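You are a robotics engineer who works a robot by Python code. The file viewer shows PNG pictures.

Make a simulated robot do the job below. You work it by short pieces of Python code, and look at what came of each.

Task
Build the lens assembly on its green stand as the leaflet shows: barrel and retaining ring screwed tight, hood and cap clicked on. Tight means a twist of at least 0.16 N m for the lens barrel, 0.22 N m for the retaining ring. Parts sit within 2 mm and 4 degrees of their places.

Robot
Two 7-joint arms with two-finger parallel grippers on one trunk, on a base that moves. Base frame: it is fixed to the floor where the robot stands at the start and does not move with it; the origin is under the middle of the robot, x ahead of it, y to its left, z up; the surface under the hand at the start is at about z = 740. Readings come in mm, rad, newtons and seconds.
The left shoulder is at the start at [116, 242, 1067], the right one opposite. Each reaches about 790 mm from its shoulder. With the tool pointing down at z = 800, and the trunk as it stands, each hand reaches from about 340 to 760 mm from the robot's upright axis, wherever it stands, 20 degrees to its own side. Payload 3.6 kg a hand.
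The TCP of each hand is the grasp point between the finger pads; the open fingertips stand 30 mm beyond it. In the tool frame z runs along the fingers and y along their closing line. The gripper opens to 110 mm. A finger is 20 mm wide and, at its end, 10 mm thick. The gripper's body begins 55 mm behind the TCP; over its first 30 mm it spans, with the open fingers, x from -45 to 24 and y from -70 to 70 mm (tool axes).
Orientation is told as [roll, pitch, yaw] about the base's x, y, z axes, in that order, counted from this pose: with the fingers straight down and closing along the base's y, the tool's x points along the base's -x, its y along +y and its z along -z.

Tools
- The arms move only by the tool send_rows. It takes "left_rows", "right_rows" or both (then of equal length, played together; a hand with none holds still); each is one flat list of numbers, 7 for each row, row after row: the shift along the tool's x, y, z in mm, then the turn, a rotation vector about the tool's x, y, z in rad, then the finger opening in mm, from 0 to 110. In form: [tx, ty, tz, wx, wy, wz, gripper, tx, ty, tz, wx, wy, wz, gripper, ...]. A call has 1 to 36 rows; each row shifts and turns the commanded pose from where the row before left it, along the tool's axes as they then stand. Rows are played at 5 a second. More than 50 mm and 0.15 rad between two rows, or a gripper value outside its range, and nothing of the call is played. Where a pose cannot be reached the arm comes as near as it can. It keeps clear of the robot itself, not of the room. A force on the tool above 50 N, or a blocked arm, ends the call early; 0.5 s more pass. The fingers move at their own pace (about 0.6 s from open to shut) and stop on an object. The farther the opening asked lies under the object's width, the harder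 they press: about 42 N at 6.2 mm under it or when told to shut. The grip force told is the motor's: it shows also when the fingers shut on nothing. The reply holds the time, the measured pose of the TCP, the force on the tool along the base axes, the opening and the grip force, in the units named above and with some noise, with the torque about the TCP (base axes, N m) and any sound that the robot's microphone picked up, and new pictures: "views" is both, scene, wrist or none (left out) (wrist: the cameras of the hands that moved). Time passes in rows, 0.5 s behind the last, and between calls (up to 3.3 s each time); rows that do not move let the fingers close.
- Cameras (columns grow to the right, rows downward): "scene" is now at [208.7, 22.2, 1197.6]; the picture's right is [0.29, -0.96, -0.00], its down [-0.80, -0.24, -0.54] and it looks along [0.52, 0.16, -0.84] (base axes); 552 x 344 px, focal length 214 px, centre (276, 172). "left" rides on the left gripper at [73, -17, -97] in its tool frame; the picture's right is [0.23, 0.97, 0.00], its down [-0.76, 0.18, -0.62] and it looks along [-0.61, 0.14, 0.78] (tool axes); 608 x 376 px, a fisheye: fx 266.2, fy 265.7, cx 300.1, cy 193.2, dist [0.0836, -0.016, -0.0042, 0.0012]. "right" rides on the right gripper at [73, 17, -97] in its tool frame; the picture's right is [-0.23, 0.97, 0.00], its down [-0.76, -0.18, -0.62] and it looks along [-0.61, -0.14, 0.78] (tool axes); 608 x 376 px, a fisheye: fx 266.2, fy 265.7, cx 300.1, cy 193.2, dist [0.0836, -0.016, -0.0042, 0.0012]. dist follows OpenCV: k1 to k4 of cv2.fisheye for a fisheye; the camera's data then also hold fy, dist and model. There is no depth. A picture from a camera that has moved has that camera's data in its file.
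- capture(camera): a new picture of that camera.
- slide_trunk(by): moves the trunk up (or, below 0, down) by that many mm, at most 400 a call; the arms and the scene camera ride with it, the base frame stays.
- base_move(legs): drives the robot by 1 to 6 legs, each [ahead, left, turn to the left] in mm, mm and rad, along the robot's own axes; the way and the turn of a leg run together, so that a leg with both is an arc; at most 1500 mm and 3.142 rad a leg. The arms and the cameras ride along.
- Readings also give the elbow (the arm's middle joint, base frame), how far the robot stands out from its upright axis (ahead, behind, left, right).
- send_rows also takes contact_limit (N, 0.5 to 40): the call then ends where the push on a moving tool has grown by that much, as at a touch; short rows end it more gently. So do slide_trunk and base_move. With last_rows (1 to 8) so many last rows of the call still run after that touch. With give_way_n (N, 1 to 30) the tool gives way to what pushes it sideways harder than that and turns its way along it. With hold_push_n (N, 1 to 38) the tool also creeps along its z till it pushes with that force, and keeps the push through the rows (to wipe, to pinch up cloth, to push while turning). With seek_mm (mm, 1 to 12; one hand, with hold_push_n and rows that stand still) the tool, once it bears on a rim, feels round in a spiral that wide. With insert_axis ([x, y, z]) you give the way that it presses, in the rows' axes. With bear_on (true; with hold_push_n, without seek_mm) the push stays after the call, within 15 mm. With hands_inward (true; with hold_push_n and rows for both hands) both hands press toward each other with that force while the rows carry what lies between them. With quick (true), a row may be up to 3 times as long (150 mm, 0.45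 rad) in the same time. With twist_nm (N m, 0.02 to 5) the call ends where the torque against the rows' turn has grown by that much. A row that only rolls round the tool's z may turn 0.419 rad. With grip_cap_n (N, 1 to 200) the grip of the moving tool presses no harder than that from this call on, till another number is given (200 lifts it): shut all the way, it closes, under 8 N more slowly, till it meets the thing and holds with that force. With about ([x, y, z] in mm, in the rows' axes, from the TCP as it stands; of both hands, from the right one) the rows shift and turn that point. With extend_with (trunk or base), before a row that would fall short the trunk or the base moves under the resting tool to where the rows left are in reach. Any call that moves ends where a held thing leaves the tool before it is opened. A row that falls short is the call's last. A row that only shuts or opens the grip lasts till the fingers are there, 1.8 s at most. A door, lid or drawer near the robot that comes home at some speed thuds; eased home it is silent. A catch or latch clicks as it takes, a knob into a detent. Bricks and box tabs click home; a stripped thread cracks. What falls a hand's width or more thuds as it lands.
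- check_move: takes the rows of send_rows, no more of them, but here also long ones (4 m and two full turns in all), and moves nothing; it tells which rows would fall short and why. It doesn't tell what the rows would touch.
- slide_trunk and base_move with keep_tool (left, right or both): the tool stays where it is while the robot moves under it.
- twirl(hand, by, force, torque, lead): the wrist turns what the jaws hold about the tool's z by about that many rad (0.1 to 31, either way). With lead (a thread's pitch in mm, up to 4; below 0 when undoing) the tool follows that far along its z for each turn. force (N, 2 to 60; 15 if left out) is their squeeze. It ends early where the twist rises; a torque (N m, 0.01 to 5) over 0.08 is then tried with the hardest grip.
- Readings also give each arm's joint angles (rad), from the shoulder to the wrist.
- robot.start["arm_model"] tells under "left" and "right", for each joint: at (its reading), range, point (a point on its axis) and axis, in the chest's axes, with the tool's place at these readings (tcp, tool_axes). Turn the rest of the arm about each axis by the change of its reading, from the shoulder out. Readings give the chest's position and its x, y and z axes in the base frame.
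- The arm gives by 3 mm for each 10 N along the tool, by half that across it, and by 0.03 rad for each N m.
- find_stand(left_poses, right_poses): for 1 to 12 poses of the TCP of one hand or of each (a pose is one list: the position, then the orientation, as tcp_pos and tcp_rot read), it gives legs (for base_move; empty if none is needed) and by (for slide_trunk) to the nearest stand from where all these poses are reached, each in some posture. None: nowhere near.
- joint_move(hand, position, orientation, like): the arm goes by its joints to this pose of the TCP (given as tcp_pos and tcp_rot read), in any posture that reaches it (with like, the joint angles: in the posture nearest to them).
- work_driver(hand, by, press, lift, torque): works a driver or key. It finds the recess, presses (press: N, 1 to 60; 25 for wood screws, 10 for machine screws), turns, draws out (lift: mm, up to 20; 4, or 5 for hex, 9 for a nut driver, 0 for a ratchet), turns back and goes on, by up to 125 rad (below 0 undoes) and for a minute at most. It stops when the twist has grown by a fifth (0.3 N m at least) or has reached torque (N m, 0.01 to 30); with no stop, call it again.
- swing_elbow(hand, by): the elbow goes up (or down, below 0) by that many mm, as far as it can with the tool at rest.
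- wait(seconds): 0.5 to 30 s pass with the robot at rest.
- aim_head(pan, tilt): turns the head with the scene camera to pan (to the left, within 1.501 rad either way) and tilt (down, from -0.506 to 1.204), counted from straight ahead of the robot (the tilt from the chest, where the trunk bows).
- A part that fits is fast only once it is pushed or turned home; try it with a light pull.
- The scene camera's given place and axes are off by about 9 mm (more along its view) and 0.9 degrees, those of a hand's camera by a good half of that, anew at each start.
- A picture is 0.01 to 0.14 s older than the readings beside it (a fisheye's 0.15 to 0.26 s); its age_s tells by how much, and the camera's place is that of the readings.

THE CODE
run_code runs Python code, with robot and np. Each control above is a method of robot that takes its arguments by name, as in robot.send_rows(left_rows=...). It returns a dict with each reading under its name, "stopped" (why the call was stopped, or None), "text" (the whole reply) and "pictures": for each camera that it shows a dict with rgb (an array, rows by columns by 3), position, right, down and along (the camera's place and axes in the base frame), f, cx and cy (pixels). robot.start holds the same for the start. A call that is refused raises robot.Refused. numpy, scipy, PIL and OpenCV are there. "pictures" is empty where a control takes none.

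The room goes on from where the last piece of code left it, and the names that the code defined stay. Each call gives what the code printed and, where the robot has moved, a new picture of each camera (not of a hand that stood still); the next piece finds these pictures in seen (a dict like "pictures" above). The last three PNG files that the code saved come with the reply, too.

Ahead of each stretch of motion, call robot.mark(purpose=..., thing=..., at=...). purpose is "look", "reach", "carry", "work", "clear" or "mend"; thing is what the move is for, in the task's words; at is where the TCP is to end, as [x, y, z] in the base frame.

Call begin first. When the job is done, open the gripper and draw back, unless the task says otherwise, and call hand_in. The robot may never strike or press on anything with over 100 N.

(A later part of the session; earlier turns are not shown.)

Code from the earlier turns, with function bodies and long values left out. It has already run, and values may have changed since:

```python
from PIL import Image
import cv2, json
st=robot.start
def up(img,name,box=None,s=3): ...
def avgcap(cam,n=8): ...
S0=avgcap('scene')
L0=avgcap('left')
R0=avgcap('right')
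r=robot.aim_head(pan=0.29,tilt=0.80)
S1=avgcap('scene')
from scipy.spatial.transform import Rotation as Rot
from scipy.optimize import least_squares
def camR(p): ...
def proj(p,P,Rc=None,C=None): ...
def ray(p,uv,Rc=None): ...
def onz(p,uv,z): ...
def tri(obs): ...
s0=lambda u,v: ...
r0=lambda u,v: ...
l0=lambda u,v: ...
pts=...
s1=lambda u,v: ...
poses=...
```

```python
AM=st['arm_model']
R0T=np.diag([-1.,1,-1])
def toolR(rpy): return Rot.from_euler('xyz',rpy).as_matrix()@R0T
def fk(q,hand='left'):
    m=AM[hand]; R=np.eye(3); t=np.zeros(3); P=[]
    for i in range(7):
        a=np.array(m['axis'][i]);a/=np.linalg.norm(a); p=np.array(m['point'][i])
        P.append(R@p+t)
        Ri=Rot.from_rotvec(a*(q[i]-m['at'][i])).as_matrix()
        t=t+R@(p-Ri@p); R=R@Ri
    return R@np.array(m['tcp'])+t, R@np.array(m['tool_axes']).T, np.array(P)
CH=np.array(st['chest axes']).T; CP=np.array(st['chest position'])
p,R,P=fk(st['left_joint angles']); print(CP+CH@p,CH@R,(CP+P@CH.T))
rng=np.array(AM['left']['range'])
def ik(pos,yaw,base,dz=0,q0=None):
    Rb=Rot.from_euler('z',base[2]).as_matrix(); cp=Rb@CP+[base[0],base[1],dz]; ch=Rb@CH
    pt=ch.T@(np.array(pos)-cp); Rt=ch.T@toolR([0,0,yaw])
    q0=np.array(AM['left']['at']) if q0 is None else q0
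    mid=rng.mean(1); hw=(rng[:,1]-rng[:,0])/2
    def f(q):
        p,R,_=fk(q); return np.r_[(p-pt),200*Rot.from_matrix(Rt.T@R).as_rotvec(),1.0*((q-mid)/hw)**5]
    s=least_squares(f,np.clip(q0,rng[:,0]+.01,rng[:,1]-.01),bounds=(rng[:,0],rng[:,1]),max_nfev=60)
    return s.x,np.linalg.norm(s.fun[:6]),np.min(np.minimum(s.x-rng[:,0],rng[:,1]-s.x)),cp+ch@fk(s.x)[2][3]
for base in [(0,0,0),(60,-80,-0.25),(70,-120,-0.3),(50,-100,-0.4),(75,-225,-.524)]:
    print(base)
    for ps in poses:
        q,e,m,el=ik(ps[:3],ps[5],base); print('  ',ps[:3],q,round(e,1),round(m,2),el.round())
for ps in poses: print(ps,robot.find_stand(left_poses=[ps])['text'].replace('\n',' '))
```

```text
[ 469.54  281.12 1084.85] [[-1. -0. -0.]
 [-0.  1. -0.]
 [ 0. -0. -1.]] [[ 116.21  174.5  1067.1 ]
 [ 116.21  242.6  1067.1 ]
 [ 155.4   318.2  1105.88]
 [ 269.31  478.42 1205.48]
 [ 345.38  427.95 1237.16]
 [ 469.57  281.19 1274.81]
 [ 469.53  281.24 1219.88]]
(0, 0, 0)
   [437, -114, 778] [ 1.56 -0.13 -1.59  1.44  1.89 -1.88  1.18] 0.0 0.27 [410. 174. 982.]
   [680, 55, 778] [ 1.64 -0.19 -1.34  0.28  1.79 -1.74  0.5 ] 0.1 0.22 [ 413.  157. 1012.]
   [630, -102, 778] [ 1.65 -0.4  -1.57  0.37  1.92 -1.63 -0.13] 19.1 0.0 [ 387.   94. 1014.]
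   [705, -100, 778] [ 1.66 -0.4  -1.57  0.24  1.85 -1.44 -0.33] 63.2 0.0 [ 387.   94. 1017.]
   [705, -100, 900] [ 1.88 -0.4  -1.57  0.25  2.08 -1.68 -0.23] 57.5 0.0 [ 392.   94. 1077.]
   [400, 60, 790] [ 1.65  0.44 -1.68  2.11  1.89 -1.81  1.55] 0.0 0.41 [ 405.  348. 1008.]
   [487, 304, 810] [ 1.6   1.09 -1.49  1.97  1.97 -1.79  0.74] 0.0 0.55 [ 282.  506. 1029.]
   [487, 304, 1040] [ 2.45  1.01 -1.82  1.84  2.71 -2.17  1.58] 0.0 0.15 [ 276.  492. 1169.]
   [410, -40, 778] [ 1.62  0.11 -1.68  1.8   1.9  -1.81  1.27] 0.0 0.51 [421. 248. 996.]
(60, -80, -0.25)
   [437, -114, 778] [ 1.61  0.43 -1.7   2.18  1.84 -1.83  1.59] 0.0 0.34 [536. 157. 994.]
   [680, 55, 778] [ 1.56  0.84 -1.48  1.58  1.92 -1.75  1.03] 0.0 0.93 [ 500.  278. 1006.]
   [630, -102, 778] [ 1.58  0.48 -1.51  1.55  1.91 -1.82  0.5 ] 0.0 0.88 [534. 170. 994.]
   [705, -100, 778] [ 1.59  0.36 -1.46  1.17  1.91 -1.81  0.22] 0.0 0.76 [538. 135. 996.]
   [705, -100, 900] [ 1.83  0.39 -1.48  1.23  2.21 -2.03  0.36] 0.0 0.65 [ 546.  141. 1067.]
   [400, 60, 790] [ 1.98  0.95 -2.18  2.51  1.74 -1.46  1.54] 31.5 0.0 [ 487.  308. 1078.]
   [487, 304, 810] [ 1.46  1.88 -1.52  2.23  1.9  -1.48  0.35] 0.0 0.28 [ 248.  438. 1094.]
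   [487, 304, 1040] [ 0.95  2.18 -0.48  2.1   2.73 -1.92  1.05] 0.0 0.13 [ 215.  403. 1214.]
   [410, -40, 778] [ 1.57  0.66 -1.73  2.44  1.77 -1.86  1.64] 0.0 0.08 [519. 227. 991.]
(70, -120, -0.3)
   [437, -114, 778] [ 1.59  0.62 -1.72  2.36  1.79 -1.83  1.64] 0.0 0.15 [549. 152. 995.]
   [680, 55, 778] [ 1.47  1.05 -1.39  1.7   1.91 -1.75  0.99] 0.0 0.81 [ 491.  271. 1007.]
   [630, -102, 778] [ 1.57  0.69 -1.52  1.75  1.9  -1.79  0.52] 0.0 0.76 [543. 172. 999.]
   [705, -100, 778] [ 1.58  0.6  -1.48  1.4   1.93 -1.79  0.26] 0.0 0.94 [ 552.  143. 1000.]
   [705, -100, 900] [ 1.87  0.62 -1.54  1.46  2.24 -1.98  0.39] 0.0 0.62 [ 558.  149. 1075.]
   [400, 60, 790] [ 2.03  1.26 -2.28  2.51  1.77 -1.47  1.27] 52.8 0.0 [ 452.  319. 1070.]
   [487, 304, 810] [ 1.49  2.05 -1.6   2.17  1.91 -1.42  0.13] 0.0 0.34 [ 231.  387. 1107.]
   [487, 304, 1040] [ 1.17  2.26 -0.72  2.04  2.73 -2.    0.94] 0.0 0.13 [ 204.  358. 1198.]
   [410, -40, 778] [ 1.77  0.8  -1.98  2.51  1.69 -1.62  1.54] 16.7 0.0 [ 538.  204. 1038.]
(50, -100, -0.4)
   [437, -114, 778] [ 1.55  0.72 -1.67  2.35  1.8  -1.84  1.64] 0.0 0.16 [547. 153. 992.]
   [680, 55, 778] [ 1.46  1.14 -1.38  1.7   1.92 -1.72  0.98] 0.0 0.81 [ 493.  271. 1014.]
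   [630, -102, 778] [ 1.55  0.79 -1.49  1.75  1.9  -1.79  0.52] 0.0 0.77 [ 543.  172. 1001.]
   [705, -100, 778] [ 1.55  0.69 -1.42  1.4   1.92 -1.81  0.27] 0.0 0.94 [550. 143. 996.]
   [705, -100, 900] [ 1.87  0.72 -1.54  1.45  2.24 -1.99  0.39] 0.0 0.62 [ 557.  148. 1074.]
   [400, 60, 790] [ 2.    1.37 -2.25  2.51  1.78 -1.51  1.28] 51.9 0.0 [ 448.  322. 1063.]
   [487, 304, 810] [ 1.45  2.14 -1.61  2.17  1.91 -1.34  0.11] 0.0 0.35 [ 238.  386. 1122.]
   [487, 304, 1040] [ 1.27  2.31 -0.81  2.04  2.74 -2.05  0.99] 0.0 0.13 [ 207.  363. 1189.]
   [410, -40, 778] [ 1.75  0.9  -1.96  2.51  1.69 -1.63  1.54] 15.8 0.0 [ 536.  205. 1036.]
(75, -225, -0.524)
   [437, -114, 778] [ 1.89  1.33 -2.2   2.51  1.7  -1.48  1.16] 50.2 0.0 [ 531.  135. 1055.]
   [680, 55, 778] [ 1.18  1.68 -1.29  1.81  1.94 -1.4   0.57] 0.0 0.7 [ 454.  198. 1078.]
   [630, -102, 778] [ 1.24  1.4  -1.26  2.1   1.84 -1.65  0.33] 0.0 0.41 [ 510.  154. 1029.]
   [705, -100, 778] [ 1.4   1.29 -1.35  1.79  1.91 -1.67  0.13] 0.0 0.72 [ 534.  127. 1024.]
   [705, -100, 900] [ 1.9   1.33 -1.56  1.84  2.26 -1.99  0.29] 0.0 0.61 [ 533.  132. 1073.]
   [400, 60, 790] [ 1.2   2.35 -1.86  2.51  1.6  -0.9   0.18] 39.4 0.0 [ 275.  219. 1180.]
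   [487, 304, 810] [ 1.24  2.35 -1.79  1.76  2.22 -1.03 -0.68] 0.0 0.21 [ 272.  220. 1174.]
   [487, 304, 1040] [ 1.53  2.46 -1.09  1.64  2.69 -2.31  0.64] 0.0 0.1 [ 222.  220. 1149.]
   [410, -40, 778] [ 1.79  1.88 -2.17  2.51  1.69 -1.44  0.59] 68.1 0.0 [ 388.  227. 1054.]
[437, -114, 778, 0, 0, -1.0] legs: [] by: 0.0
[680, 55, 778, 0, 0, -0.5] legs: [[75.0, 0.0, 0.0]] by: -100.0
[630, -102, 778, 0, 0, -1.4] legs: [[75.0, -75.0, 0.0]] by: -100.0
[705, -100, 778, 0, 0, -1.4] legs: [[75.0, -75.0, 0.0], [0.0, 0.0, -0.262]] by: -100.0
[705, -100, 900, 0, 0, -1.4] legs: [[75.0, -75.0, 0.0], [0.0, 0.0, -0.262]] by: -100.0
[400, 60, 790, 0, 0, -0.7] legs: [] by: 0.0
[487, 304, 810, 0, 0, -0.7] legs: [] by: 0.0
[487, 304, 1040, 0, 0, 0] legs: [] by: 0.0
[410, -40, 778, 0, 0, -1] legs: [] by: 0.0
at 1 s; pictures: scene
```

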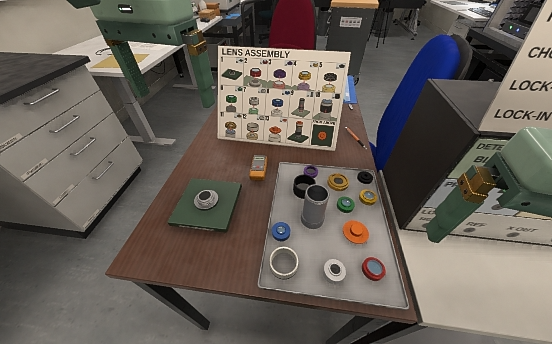

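```python
test=[[700,-97,776,-1.4],[700,-97,880,-1.4],[398,62,790,-0.7],[398,62,900,-0.7],[487,304,810,-.7],[487,304,1040,-0.5],[412,-40,778,-1],[412,-40,900,-1],[463,94,920,-.5]]
for base in [(20,-60,-0.2),(25,-80,-0.2),(15,-100,-0.25),(0,-120,-0.25),(10,-50,-0.35),(0,-60,-0.4),(0,-150,-0.2),(30,-100,-0.1)]:
  for dz in (0,40):
    out=[ik(t[:3],t[3],base,dz) for t in test]
    print(base,dz,'err',np.array([o[1] for o in out]).round(0),'elb',np.array([o[0][3] for o in out]),'m',np.array([o[2] for o in out]))
```

```text
(20, -60, -0.2) 0 err [ 0.  0.  0.  4.  0. 14.  0.  0.  0.] elb [0.69 0.8  2.48 2.51 2.11 2.   2.23 2.29 2.33] m [0.48 0.52 0.03 0.   0.4  0.   0.28 0.22 0.18]
(20, -60, -0.2) 40 err [0. 0. 0. 5. 0. 0. 0. 0. 0.] elb [0.56 0.78 2.42 2.51 2.07 2.05 2.17 2.29 2.34] m [0.42 0.52 0.09 0.   0.44 0.25 0.34 0.22 0.17]
(25, -80, -0.2) 0 err [ 0.  0.  2. 13.  0.  0.  0.  0.  0.] elb [0.84 0.93 2.51 2.51 2.1  1.97 2.29 2.35 2.36] m [0.58 0.61 0.   0.   0.42 0.16 0.22 0.16 0.15]
(25, -80, -0.2) 40 err [ 0.  0.  0. 13.  0.  0.  0.  0.  0.] elb [0.74 0.92 2.46 2.51 2.05 2.03 2.23 2.35 2.38] m [0.54 0.61 0.05 0.   0.46 0.25 0.28 0.16 0.14]
(15, -100, -0.25) 0 err [ 0.  0.  8. 19.  0.  0.  0.  0.  0.] elb [0.95 1.03 2.51 2.51 2.04 1.91 2.35 2.41 2.38] m [0.73 0.75 0.   0.   0.48 0.16 0.16 0.1  0.14]
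(15, -100, -0.25) 40 err [ 0.  0.  0. 19.  0.  0.  0.  0.  0.] elb [0.87 1.02 2.48 2.51 2.   1.98 2.29 2.42 2.39] m [0.69 0.75 0.03 0.   0.52 0.29 0.22 0.1  0.12]
(0, -120, -0.25) 0 err [ 0.  0.  0. 10.  0.  0.  0.  0.  0.] elb [0.88 0.97 2.51 2.51 1.94 1.82 2.34 2.4  2.32] m [0.73 0.76 0.   0.   0.58 0.18 0.17 0.11 0.19]
(0, -120, -0.25) 40 err [ 0.  0.  0. 11.  0.  0.  0.  0.  0.] elb [0.79 0.96 2.45 2.51 1.9  1.88 2.28 2.41 2.33] m [0.69 0.77 0.07 0.   0.61 0.29 0.23 0.11 0.18]
(10, -50, -0.35) 0 err [ 0.  0. 11. 22.  0.  0.  0.  0.  0.] elb [0.96 1.04 2.51 2.51 2.15 2.03 2.33 2.39 2.42] m [0.76 0.74 0.   0.   0.36 0.14 0.19 0.13 0.09]
(10, -50, -0.35) 40 err [ 0.  0.  0. 23.  0.  0.  0.  0.  0.] elb [0.88 1.02 2.5  2.51 2.11 2.09 2.27 2.39 2.43] m [0.73 0.79 0.01 0.   0.4  0.26 0.25 0.12 0.08]
(0, -60, -0.4) 0 err [ 0.  0. 15. 27.  0.  0.  0.  0.  0.] elb [1.02 1.09 2.51 2.51 2.11 1.98 2.37 2.43 2.42] m [0.88 0.73 0.   0.   0.4  0.15 0.15 0.08 0.09]
(0, -60, -0.4) 40 err [ 0.  0.  1. 27.  0.  0.  0.  0.  0.] elb [0.94 1.08 2.51 2.51 2.07 2.05 2.31 2.43 2.44] m [0.84 0.82 0.   0.   0.44 0.27 0.21 0.08 0.08]
(0, -150, -0.2) 0 err [0. 0. 0. 4. 0. 0. 0. 0. 0.] elb [0.85 0.94 2.48 2.51 1.85 1.72 2.34 2.4  2.28] m [0.71 0.75 0.03 0.   0.67 0.19 0.17 0.11 0.24]
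(0, -150, -0.2) 40 err [0. 0. 0. 4. 0. 0. 0. 0. 0.] elb [0.76 0.93 2.42 2.51 1.81 1.79 2.28 2.4  2.29] m [0.67 0.74 0.1  0.   0.71 0.27 0.23 0.11 0.23]
(30, -100, -0.1) 0 err [0. 0. 0. 2. 0. 0. 0. 0. 0.] elb [0.68 0.79 2.47 2.51 2.02 1.9  2.25 2.31 2.3 ] m [0.42 0.47 0.04 0.   0.49 0.   0.26 0.2  0.21]
(30, -100, -0.1) 40 err [0. 0. 0. 2. 0. 0. 0. 0. 0.] elb [0.54 0.77 2.41 2.51 1.98 1.96 2.19 2.31 2.31] m [0.36 0.46 0.1  0.   0.53 0.15 0.32 0.2  0.2 ]
at 1 s; pictures: none, as the robot has not moved
```

```python
print('white table corner',onz(R0,(100,165),740))
LOG=[]  # left-camera views with the tool pose
def pose_avg(rs,h='left'):
    return np.mean([x[h+'_tcp_pos'] for x in rs],0),np.mean([x[h+'_tcp_rot'] for x in rs],0)
c=robot.capture(camera='left'); print(c.keys(), c['text'])
robot.mark(purpose='reach',thing='red lens and the other parts in the tray',at=[549,80,1084])
r=robot.base_move(legs=[[34,-71,-0.25]]); print(r['text'])
r=robot.aim_head(pan=0.78,tilt=0.85); print(r['text'])
S2=avgcap('scene');L1=avgcap('left');R1=avgcap('right')
up(L1['rgb'],'a.png',None,2)
```

```text
white table corner [[ 443.21 -572.66  740.  ]]
dict_keys(['stopped', 'text', 'taken', 'pictures']) taken
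clock: 2.9
left_tcp_pos: [549.4, 82.4, 1085.4]
left_tcp_rot: [-0.001, -0.001, -0.243]
left_force: [-0.1, 0.8, -0.2]
left_moment: [-0.02, 0.0, -0.03]
left_opening: 110.1
left_grasp_force: 0.0
left_joint angles: [2.621, 0.939, -1.897, 1.833, 2.861, -2.201, 1.648]
left_elbow: [404.0, 322.2, 1207.6]
right_tcp_pos: [354.3, -319.5, 1021.3]
right_tcp_rot: [-0.003, 0.002, -0.246]
right_force: [-0.1, -0.1, 0.0]
right_moment: [-0.02, -0.01, -0.02]
right_opening: 110.1
right_grasp_force: 0.1
right_joint angles: [2.215, 0.777, -1.428, 2.248, -1.831, 2.114, -2.344]
right_elbow: [248.8, -583.2, 1158.5]
trunk travel left (down, up): [-185.0, 578.0]
robot x, y, heading: [24.8, -77.2, -0.248]
stands out: [524.0, 309.0, 551.0, 505.0]
chest position: [118.4, -98.3, 1072.0]
chest axes: [[0.9344, -0.2335, -0.2691], [0.2423, 0.9702, -0.0004], [0.2612, -0.0649, 0.9631]]
head pan, tilt: [0.29, 0.801]
clock: 4.2
left_tcp_pos: [549.4, 82.3, 1085.4]
left_tcp_rot: [-0.001, -0.001, -0.243]
left_force: [-0.5, -0.1, -0.3]
left_moment: [0.0, 0.0, -0.03]
left_opening: 110.1
left_grasp_force: 0.0
left_joint angles: [2.621, 0.939, -1.897, 1.833, 2.861, -2.201, 1.648]
left_elbow: [401.3, 322.3, 1206.7]
right_tcp_pos: [354.4, -319.6, 1021.2]
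right_tcp_rot: [-0.002, 0.002, -0.246]
right_force: [0.7, 0.5, -0.1]
right_moment: [0.01, 0.0, 0.0]
right_opening: 110.1
right_grasp_force: 0.1
right_joint angles: [2.215, 0.777, -1.428, 2.248, -1.831, 2.114, -2.344]
right_elbow: [248.8, -583.2, 1158.5]
trunk travel left (down, up): [-185.0, 578.0]
robot x, y, heading: [24.8, -77.0, -0.248]
stands out: [524.0, 309.0, 550.0, 505.0]
chest position: [118.5, -98.5, 1072.0]
chest axes: [[0.9344, -0.2333, -0.2693], [0.2422, 0.9702, 0.0], [0.2613, -0.0652, 0.9631]]
head pan, tilt: [0.78, 0.848]
at 4 s; pictures: scene, right, left, a.png
```

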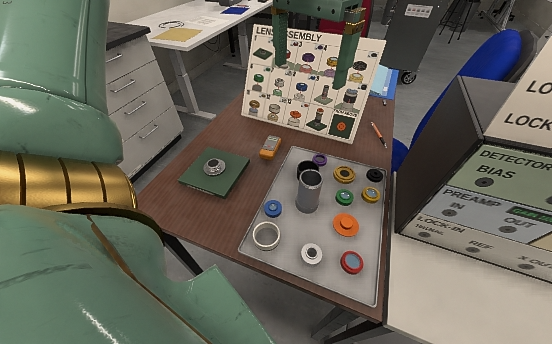

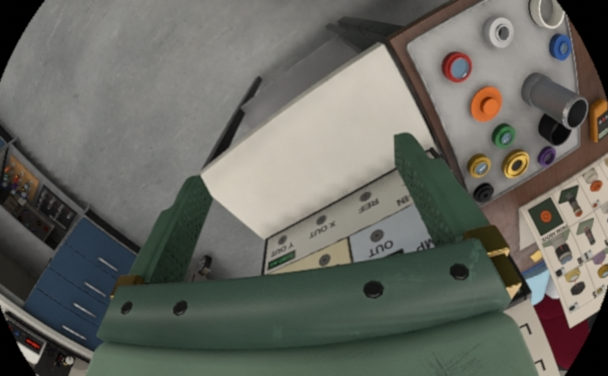

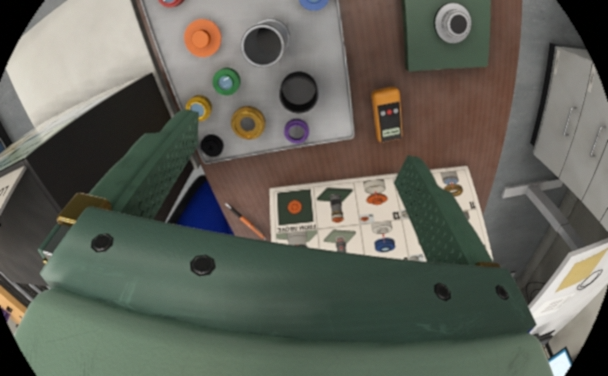

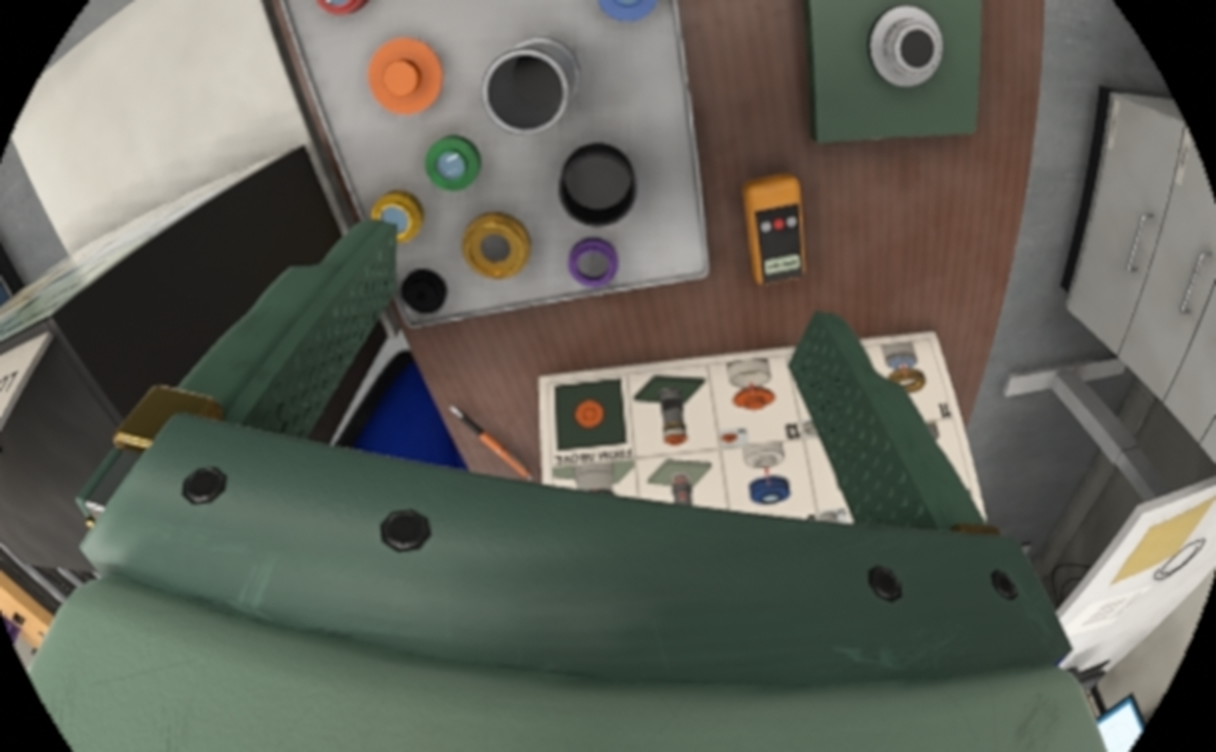

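```python
up(L1['rgb'],'a.png',(140,0,500,200),4)
up(R1['rgb'],'b.png',(400,0,608,220),6)
up(S2['rgb'],'c.png',(170,125,400,315),6)
```

```text
at 4 s; pictures: a.png, b.png, c.png
```

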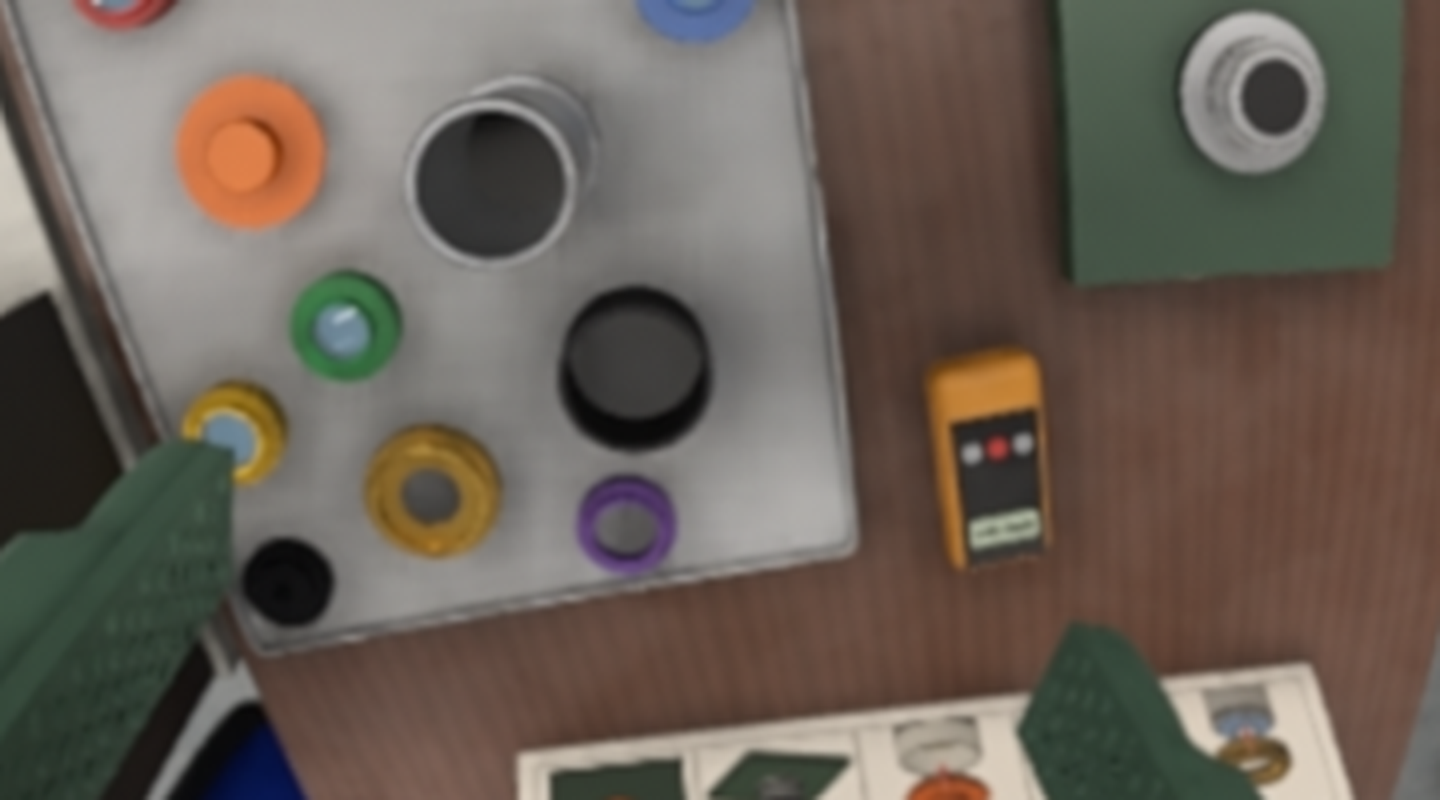

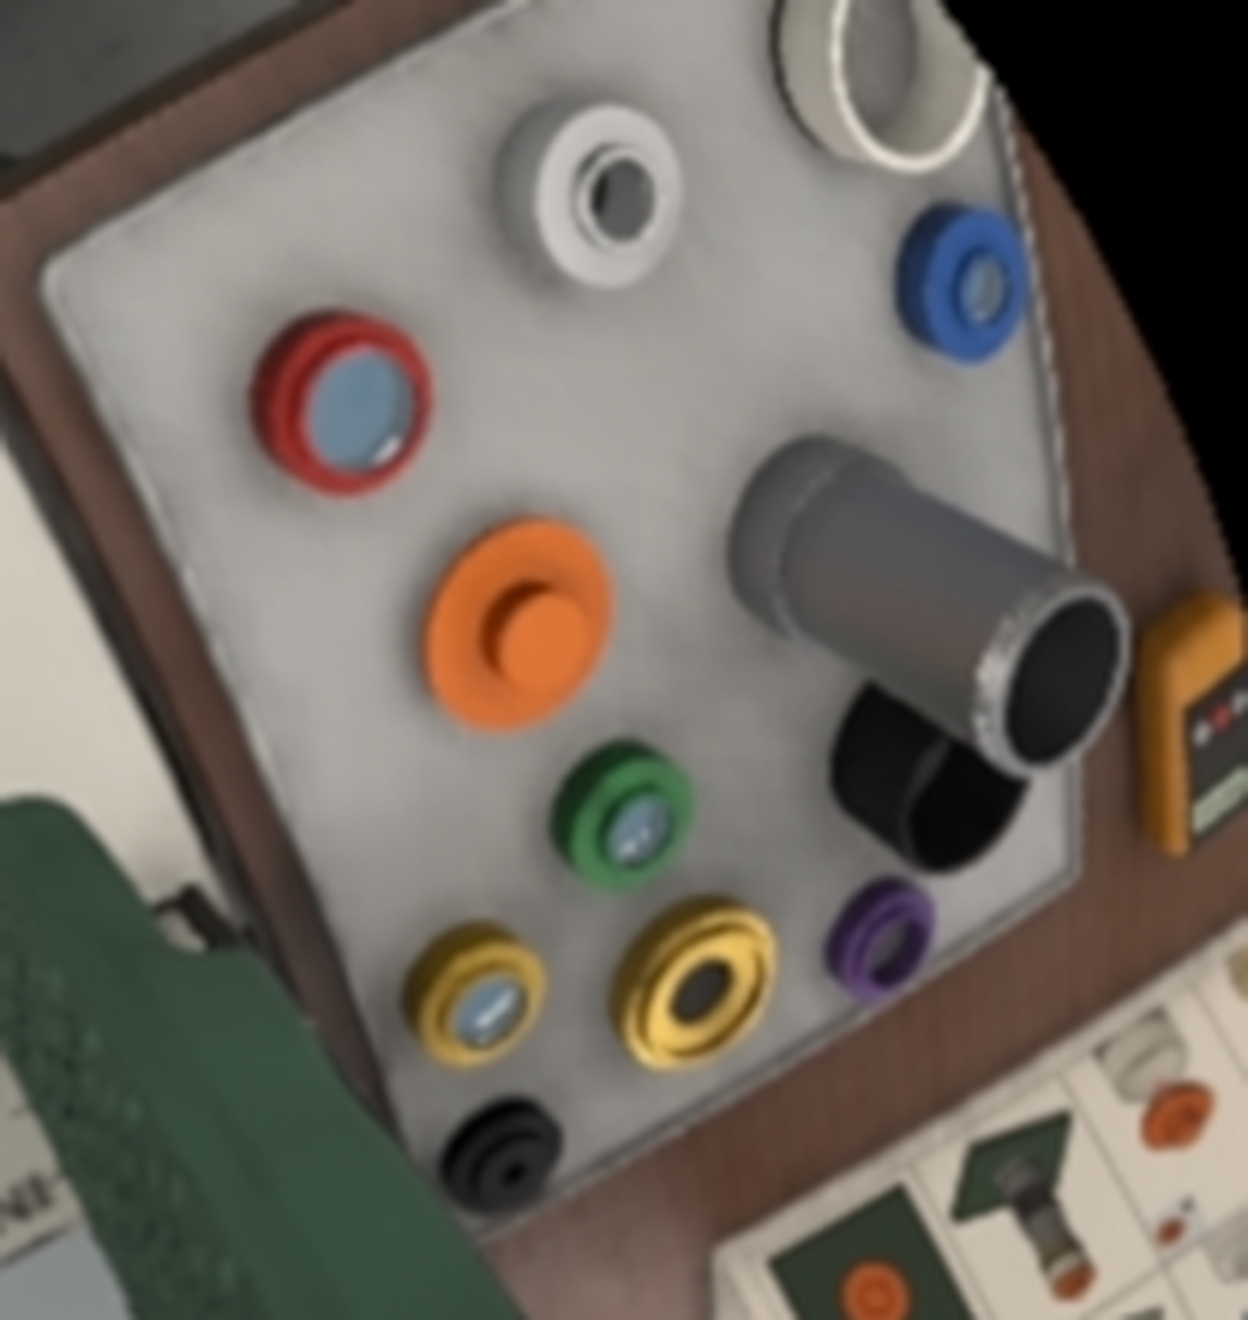

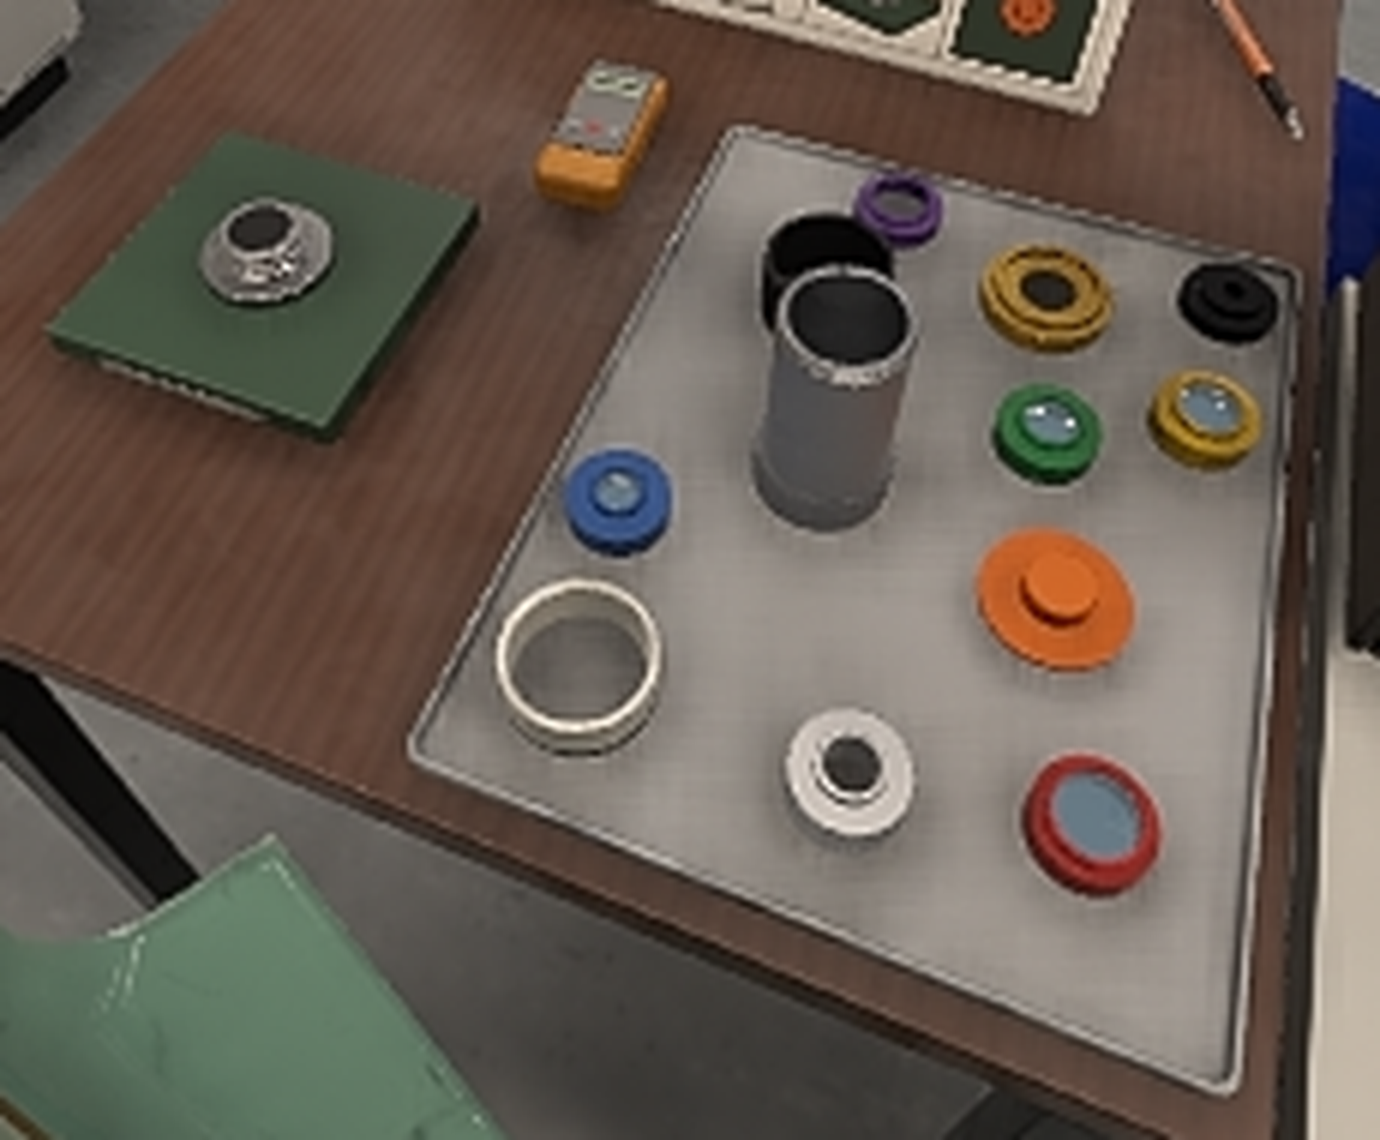

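```python
l1=lambda u,v:(140+u/4-.5,v/4-.5)
r1=lambda u,v:(400+u/6-.5,v/6-.5)
s2=lambda u,v:(170+u/6-.5,125+v/6-.5)
sa=lambda u,v:(150+u/5-.5,v/5-.5)
for v in (S0,S1,S2): v['cam']='scene'
for v in (L0,L1): v['cam']='left'
for v in (R0,R1): v['cam']='right'
P2={k:list(v) for k,v in pts.items()}
P2['red']+=[(R1,r1(358,408)),(S2,s2(1097,812))]
P2['white']+=[(R1,r1(622,199)),(S2,s2(851,764))]
P2['blue']+=[(R1,r1(985,288)),(S2,s2(617,489))]
P2['orange']+=[(R1,r1(543,642)),(S2,s2(1060,588)),(L1,l1(241,157))]
P2['yellow']+=[(R1,r1(489,1010)),(S2,s2(1209,405))]
P2['green']+=[(R1,r1(638,827)),(S2,s2(1051,421)),(L1,l1(342,330))]
P2['black']+=[(R1,r1(514,1173)),(S2,s2(1235,290)),(L1,l1(284,587))]
P2['gold']=[(L1,l1(432,495)),(R1,r1(700,991)),(S2,s2(1048,288))]
P2['barrel']+=[(R1,r1(1063,680)),(S2,s2(848,320)),(L1,l1(491,185))]
P2['hood']+=[(S2,s2(579,656))]
P2['mount']+=[(S2,s2(259,228)),(L1,l1(1274,96))]
P2['button']=[(L1,l1(997,448)),(L0,l0(839,581)),(R0,r0(960,727)),(R1,r1(1222,718)),(S2,s2(594,127)),(S0,sa(540,584))]
P2['leafcap']=[(L1,(589/2-.5,413/2-.5)),(L0,l0(506,853)),(R1,r1(875,1295)),(S2,s2(1026,12)),(S0,sa(880,415)),(S1,(195+1017/8-.5,1083/8-.5))]
P2['leafBL']=[(L1,l1(1310,664)),(L0,l0(1195,825)),(R0,r0(1130,803)),(S0,sa(326,434)),(S1,(195+182/8-.5,1105/8-.5))]
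P2['purple']=[(L1,l1(626,529)),(R1,r1(890,950)),(S2,s2(900,196)),(S0,s0(502,160))]
P2['sleeve']=[(L1,l1(635,376)),(R1,r1(968,800)),(S2,s2(829,255)),(S0,s0(449,257))]
CAL={c:np.zeros(6) for c in ('scene','left','right')}
def campose(p,cal=None):
    c=(CAL if cal is None else cal)[p['cam']]; R=camR(p)
    return R@Rot.from_rotvec(c[3:]).as_matrix(), np.array(p['position'])+R@c[:3]
names=list(P2)
x0=np.r_[np.zeros(18),np.concatenate([tri(P2[k])[0] for k in names])]
def res(x):
    cal=dict(scene=x[:6],left=x[6:12],right=x[12:18]); o=[]
    for i,k in enumerate(names):
        for p,uv in P2[k]: o+=list((proj(p,x[18+3*i:21+3*i],*campose(p,cal))[0]-uv)/0.35)
    o+=list(x[:3]/6)+list(x[3:6]/.01)+list(x[6:9]/3.3)+list(x[9:12]/.006)+list(x[12:15]/3.3)+list(x[15:18]/.006)
    return np.array(o)
s=least_squares(res,x0,x_scale='jac'); cov=np.linalg.inv(s.jac.T@s.jac); sd=np.sqrt(np.diag(cov))
print(np.sqrt(np.mean(s.fun**2)),np.abs(s.fun).max())
for i,c in enumerate(CAL): CAL[c]=s.x[6*i:6*i+6].copy(); print(c,CAL[c][:3],np.degrees(CAL[c][3:]),sd[6*i:6*i+3],np.degrees(sd[6*i+3:6*i+6]))
W={k:s.x[18+3*i:21+3*i].copy() for i,k in enumerate(names)}
for i,k in enumerate(names): print(k,W[k],sd[18+3*i:21+3*i])
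```

```text
0.953601201411952 4.480454936739632
scene [-6.97  4.41 -5.33] [ 0.49 -0.75 -0.26] [1.64 2.08 1.67] [0.21 0.17 0.12]
left [-2.27  5.16  5.11] [-0.07 -0.46  0.32] [1.69 1.87 1.78] [0.18 0.13 0.1 ]
right [-0.93 -4.82 -2.25] [ 0.21  0.49 -0.04] [1.44 1.82 1.74] [0.17 0.16 0.11]
red [ 436.54 -109.17  761.45] [1.24 1.4  2.13]
white [405.31 -30.97 769.8 ] [1.16 1.4  2.28]
blue [461.03  99.81 763.12] [1.2  1.55 2.13]
orange [512.05 -69.31 765.97] [1.31 1.53 2.13]
yellow [626.83 -95.32 765.35] [1.62 1.75 2.21]
green [584.3  -39.89 764.09] [1.46 1.68 2.23]
black [699.61 -86.7  764.6 ] [1.78 1.88 2.35]
gold [659.54 -12.92 760.69] [1.66 1.85 2.36]
barrel [520.93  36.24 850.02] [1.25 1.58 2.05]
hood [390.26  72.35 767.13] [1.19 1.56 2.83]
mount [483.71 309.6  785.44] [1.32 1.84 2.26]
button [635.02 223.25 772.79] [1.54 1.98 2.32]
leafcap [820.65  62.48 791.34] [1.99 2.18 2.48]
leafBL [752.94 424.89 751.1 ] [2.23 2.6  2.85]
purple [677.83  69.72 762.25] [1.71 1.95 2.44]
sleeve [603.9   75.   785.42] [1.48 1.8  2.3 ]
at 4 s; pictures: none, as the robot has not moved
```

```python
from scipy.interpolate import CubicSpline
ST={'r':r,'grip':110.0}
def cur():
    r=ST['r']; return np.array(r['left_tcp_pos'],float),toolR(r['left_tcp_rot'])
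def brief(r):
    ks=['clock','stopped','left_tcp_pos','left_tcp_rot','left_force','left_moment','left_opening','left_grasp_force','left_joint angles','left_elbow','chest position']
    print(' | '.join(f"{k.replace('left_','')}={r.get(k)}" for k in ks))
    known=set(st.keys())
    for l in r['text'].split('\n'):
        if l.split(':')[0] not in known: print('   >>',l)
def rows_from(poses,grips,start=None):
    p,R=cur() if start is None else start; out=[]
    for (q,Q),g in zip(poses,grips):
        out+=list(R.T@(q-p))+list(Rot.from_matrix(R.T@Q).as_rotvec())+[float(g)]; p,R=q,Q
    return [float(v) for v in out]
def rounded(pts,rad):
    pts=[np.array(p,float) for p in pts]; out=[pts[0]]
    for i in range(1,len(pts)-1):
        a,b,c=pts[i-1:i+2]; la,lc=np.linalg.norm(a-b),np.linalg.norm(c-b)
        r_=rad[i-1] if hasattr(rad,'__len__') else rad
        A=b+(a-b)/la*min(r_,la*(0.5 if i>1 else .9)); C=b+(c-b)/lc*min(r_,lc*(0.5 if i<len(pts)-2 else .9))
        for t in np.linspace(0,1,12): out.append((1-t)**2*A+2*t*(1-t)*b+t*t*C)
    out.append(pts[-1]); return np.array(out)
def plan(way,yaw,grip=None,step=42,rad=45,turn=(0,1),gat=(0.2,0.8),Rend=None):
    p,R=cur(); Pth=rounded([p]+list(way),rad); sl=np.r_[0,np.cumsum(np.linalg.norm(np.diff(Pth,axis=0),axis=1))]; L=sl[-1]
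    Q=toolR([0,0,yaw]) if Rend is None else Rend; rv=Rot.from_matrix(R.T@Q).as_rotvec()
    g0=ST['grip']; g1=g0 if grip is None else grip
    for n in range(2,37):
        t=(np.arange(n)+.5); w=np.minimum(1,np.minimum(t,n-t)/2.0); u=np.cumsum(w)/w.sum()
        f=np.clip((u-turn[0])/(turn[1]-turn[0]),0,1)
        if np.max(np.diff(np.r_[0,u]))*L<=step and np.max(np.diff(np.r_[0,f]))*np.linalg.norm(rv)<=0.14: break
    poses=[(np.array([np.interp(a*L,sl,Pth[:,k]) for k in range(3)]),R@Rot.from_rotvec(rv*b).as_matrix()) for a,b in zip(u,f)]
    grips=[g1 if a>=gat[0] else g0 for a in u]
    return rows_from(poses,grips),g1
def send(rows,**kw):
    r=robot.send_rows(left_rows=[float(v) for v in rows],**kw); ST['r']=r; ST['grip']=rows[-1]; brief(r); return r
def go(way,yaw,grip=None,check=True,kw={},**k):
    rows,g=plan(way,yaw,grip,**k)
    if check:
        c=robot.check_move(left_rows=rows); print('check:',c['text'])
        if check=='only': return c
    return send(rows,**kw)
VIEWS={}
def snap(name,n=6):
    v=avgcap('left',n); v['cam']='left'; v['tcp']=cur(); v['open']=ST['r']['left_opening']; VIEWS[name]=v; return v
c=go([[436.5,-109,930],[436.5,-109,845]],-0.6,62,check='only',rad=80); print(c)
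```

```text
check: every row is in reach
{'stopped': None, 'text': 'every row is in reach', 'every row is in reach': '', 'pictures': {}}
at 4 s; pictures: scene
```

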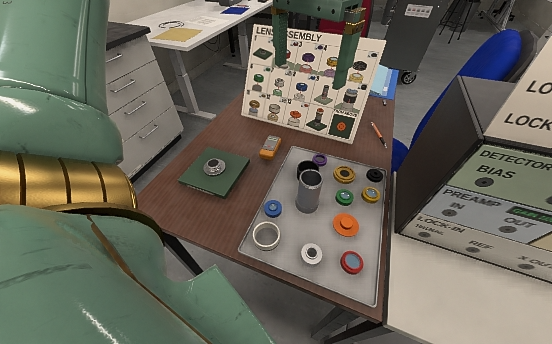

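```python
def go(way,yaw,grip=None,kw={},**k):
    rows,g=plan(way,yaw,grip,**k)
    c=robot.check_move(left_rows=rows)
    if 'every row is in reach' not in c['text']: raise RuntimeError(c['text'])
    return send(rows,**kw)
robot.mark(purpose='reach',thing='red lens',at=[436.5,-109,845])
go([[436.5,-109,930],[436.5,-109,845]],-0.6,62,rad=80)
v=snap('red_h'); up(v['rgb'],'a.png',(120,0,520,260),4)
print(v['position'],camR(v), v['tcp'][1].T@(v['position']-v['tcp'][0]))
```

```text
clock=6.9 | stopped=None | tcp_pos=[437.0, -108.3, 843.5] | tcp_rot=[0.002, 0.002, -0.598] | force=[-0.2, 0.0, 0.0] | moment=[-0.02, 0.02, 0.01] | opening=61.6 | grasp_force=0.0 | joint angles=[2.009, 0.433, -1.859, 2.135, 2.046, -1.56, 1.782] | elbow=[502.6, 162.4, 1106.7] | chest position=[118.4, -98.8, 1072.4]
   >> left joints allow a turn about the tool's z of: [5.411, -1.92]
[366.6 -81.1 940.4] [[ 0.36  0.73  0.58]
 [ 0.93 -0.28 -0.22]
 [ 0.    0.62 -0.78]] [ 73.69 -16.96 -96.79]
at 7 s; pictures: scene, left, a.png
```

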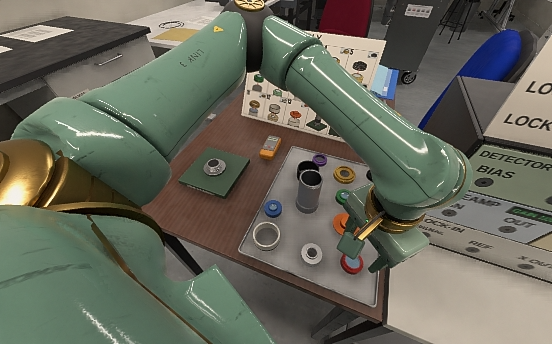

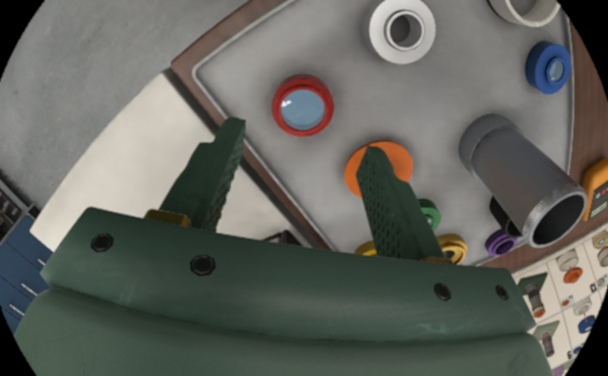

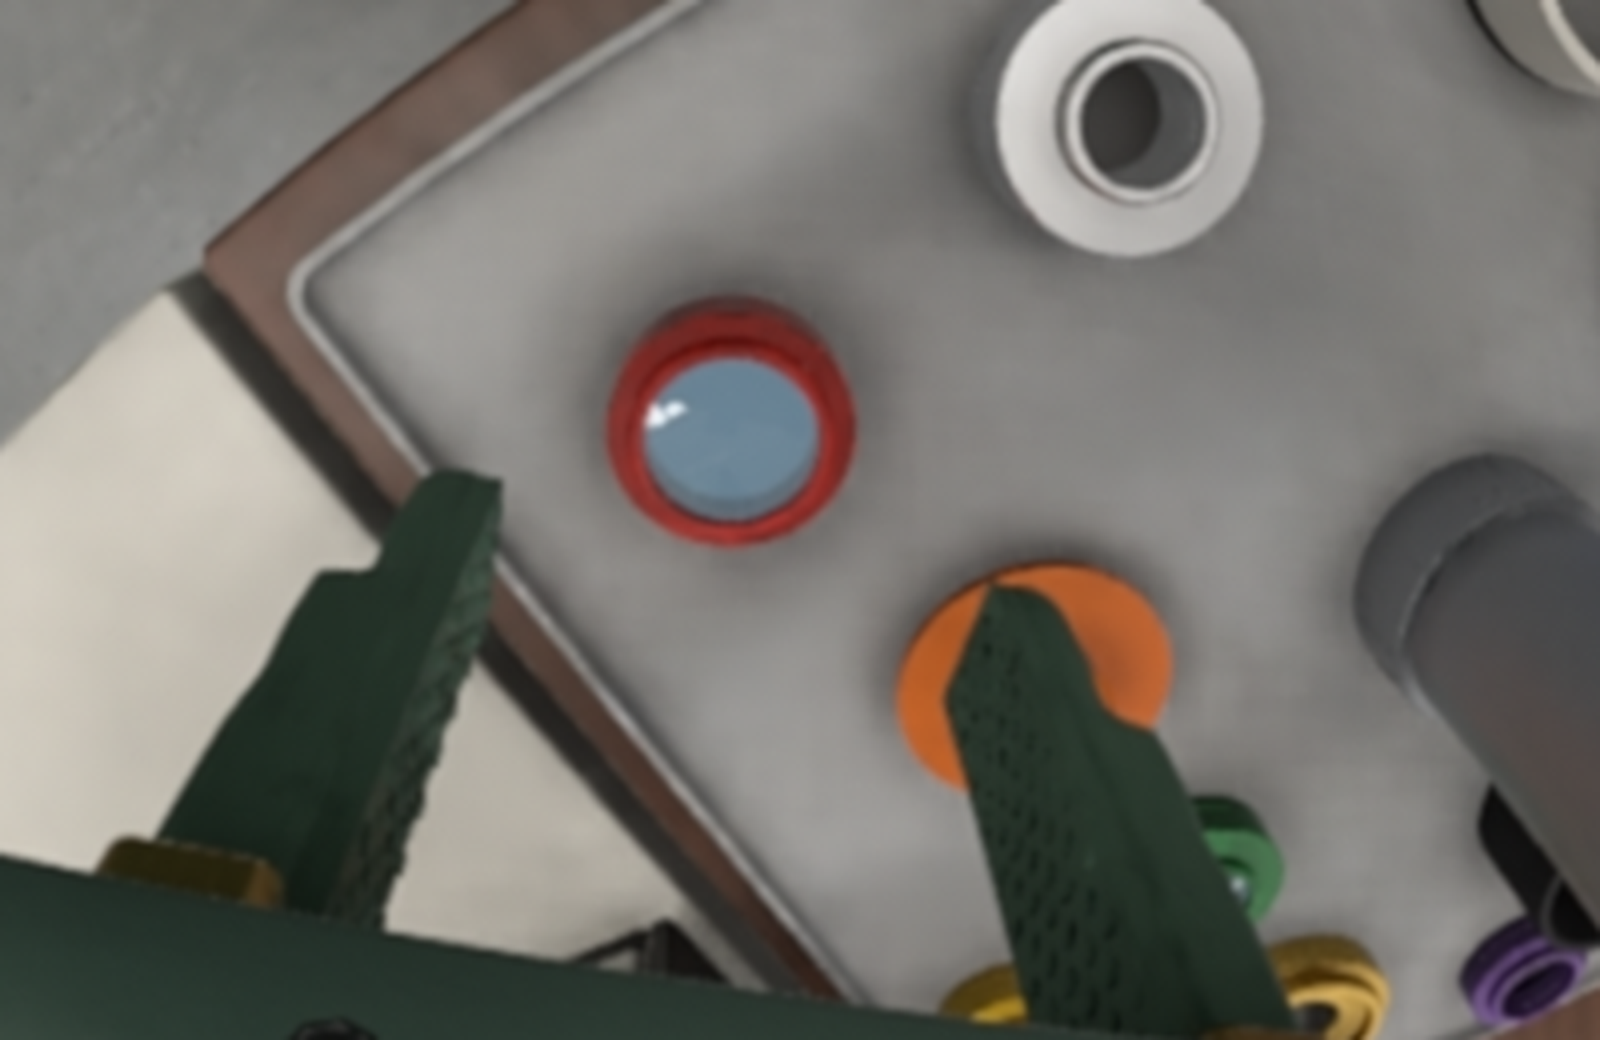

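```python
L0['tcp']=(np.array(st['left_tcp_pos']),toolR(st['left_tcp_rot'])); L0['open']=110.1
L1['tcp']=(np.array([549.4,82.3,1085.4]),toolR([-.001,-.001,-.243])); L1['open']=110.1
def pj(v,P,cal=None): return proj(v,P,*campose(v,cal))
def t2w(v,P): return v['tcp'][0]+np.atleast_2d(P)@v['tcp'][1].T
for vv in (L0,L1,v): print(vv['tcp'][1].T@(vv['position']-vv['tcp'][0]), Rot.from_matrix(vv['tcp'][1].T@camR(vv)).as_rotvec()*1000)
la=lambda u,w:(140+u/5-.5,90+w/5-.5)
h4=lambda u,w:(120+u/4-.5,w/4-.5)
print(pj(L0,t2w(L0,[[10,-55,30],[-10,-55,30],[10,55,30],[-10,55,30]])),np.array([la(293,112),la(290,275),la(1342,325),la(1270,463)]))
print(pj(v,t2w(v,[[10,-30.8,30],[10,30.8,30],[-10,30.8,30]])),np.array([h4(502,481),h4(990,582),h4(944,700)]))
for i in range(4):
    p=robot.capture(camera='left')['pictures']['left']; print(p['position'],np.round(p['along']*1000,1))
def circ(c,r,n=72,R=None):
    a=np.linspace(0,2*np.pi,n,endpoint=False); P=np.c_[r*np.cos(a),r*np.sin(a),0*a]
    return np.array(c)+(P if R is None else P@R.T)
def show(v,name,box,s,curves=(),gain=1.0):
    a=np.clip(v['rgb'][box[1]:box[3],box[0]:box[2]]*float(gain),0,255).astype(np.uint8)
    im=np.array(Image.fromarray(a).resize((a.shape[1]*s,a.shape[0]*s),Image.BICUBIC))
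    cols=[(0,255,0),(255,255,0),(0,255,255),(255,0,255),(255,128,0)]
    for i,P in enumerate(curves):
        for u in pj(v,P): cv2.circle(im,(int(round((u[0]-box[0]+.5)*s-.5)),int(round((u[1]-box[1]+.5)*s-.5))),1,cols[i%5],-1)
    Image.fromarray(im).save(name)
def fing(v):
    o=v['open']/2; C=[]
    for sy in (-1,1):
        P=[[x,sy*o,z] for x in (-10,10) for z in np.arange(-40,30.1,2)]+[[x,sy*o,30] for x in np.arange(-10,10,2)]
        C.append(t2w(v,P))
    return C
show(v,'a.png',(170,100,450,270),6,fing(v),1.8); show(L0,'b.png',(110,90,490,280),4,fing(L0),1.5)
```

```text
[ 73.37 -16.71 -96.87] [-566.34 -449.5  1289.13]
[ 74.98 -16.44 -95.06] [-566.24 -446.95 1287.74]
[ 73.69 -16.96 -96.79] [-566.05 -450.15 1288.03]
[[204.53 109.97]
 [203.49 143.75]
 [405.05 151.09]
 [391.11 179.25]] [[198.1 111.9]
 [197.5 144.5]
 [407.9 154.5]
 [393.5 182.1]]
[[251.24 118.28]
 [366.11 142.15]
 [354.05 172.1 ]] [[245.   119.75]
 [367.   145.  ]
 [355.5  174.5 ]]
[366.6 -81.1 940.4] [ 579.8 -222.9 -783.6]
[366.6 -81.1 940.4] [ 579.8 -222.9 -783.6]
[366.6 -81.1 940.4] [ 579.8 -222.9 -783.6]
[366.6 -81.1 940.4] [ 579.8 -222.9 -783.6]
at 7 s; pictures: a.png, b.png
```

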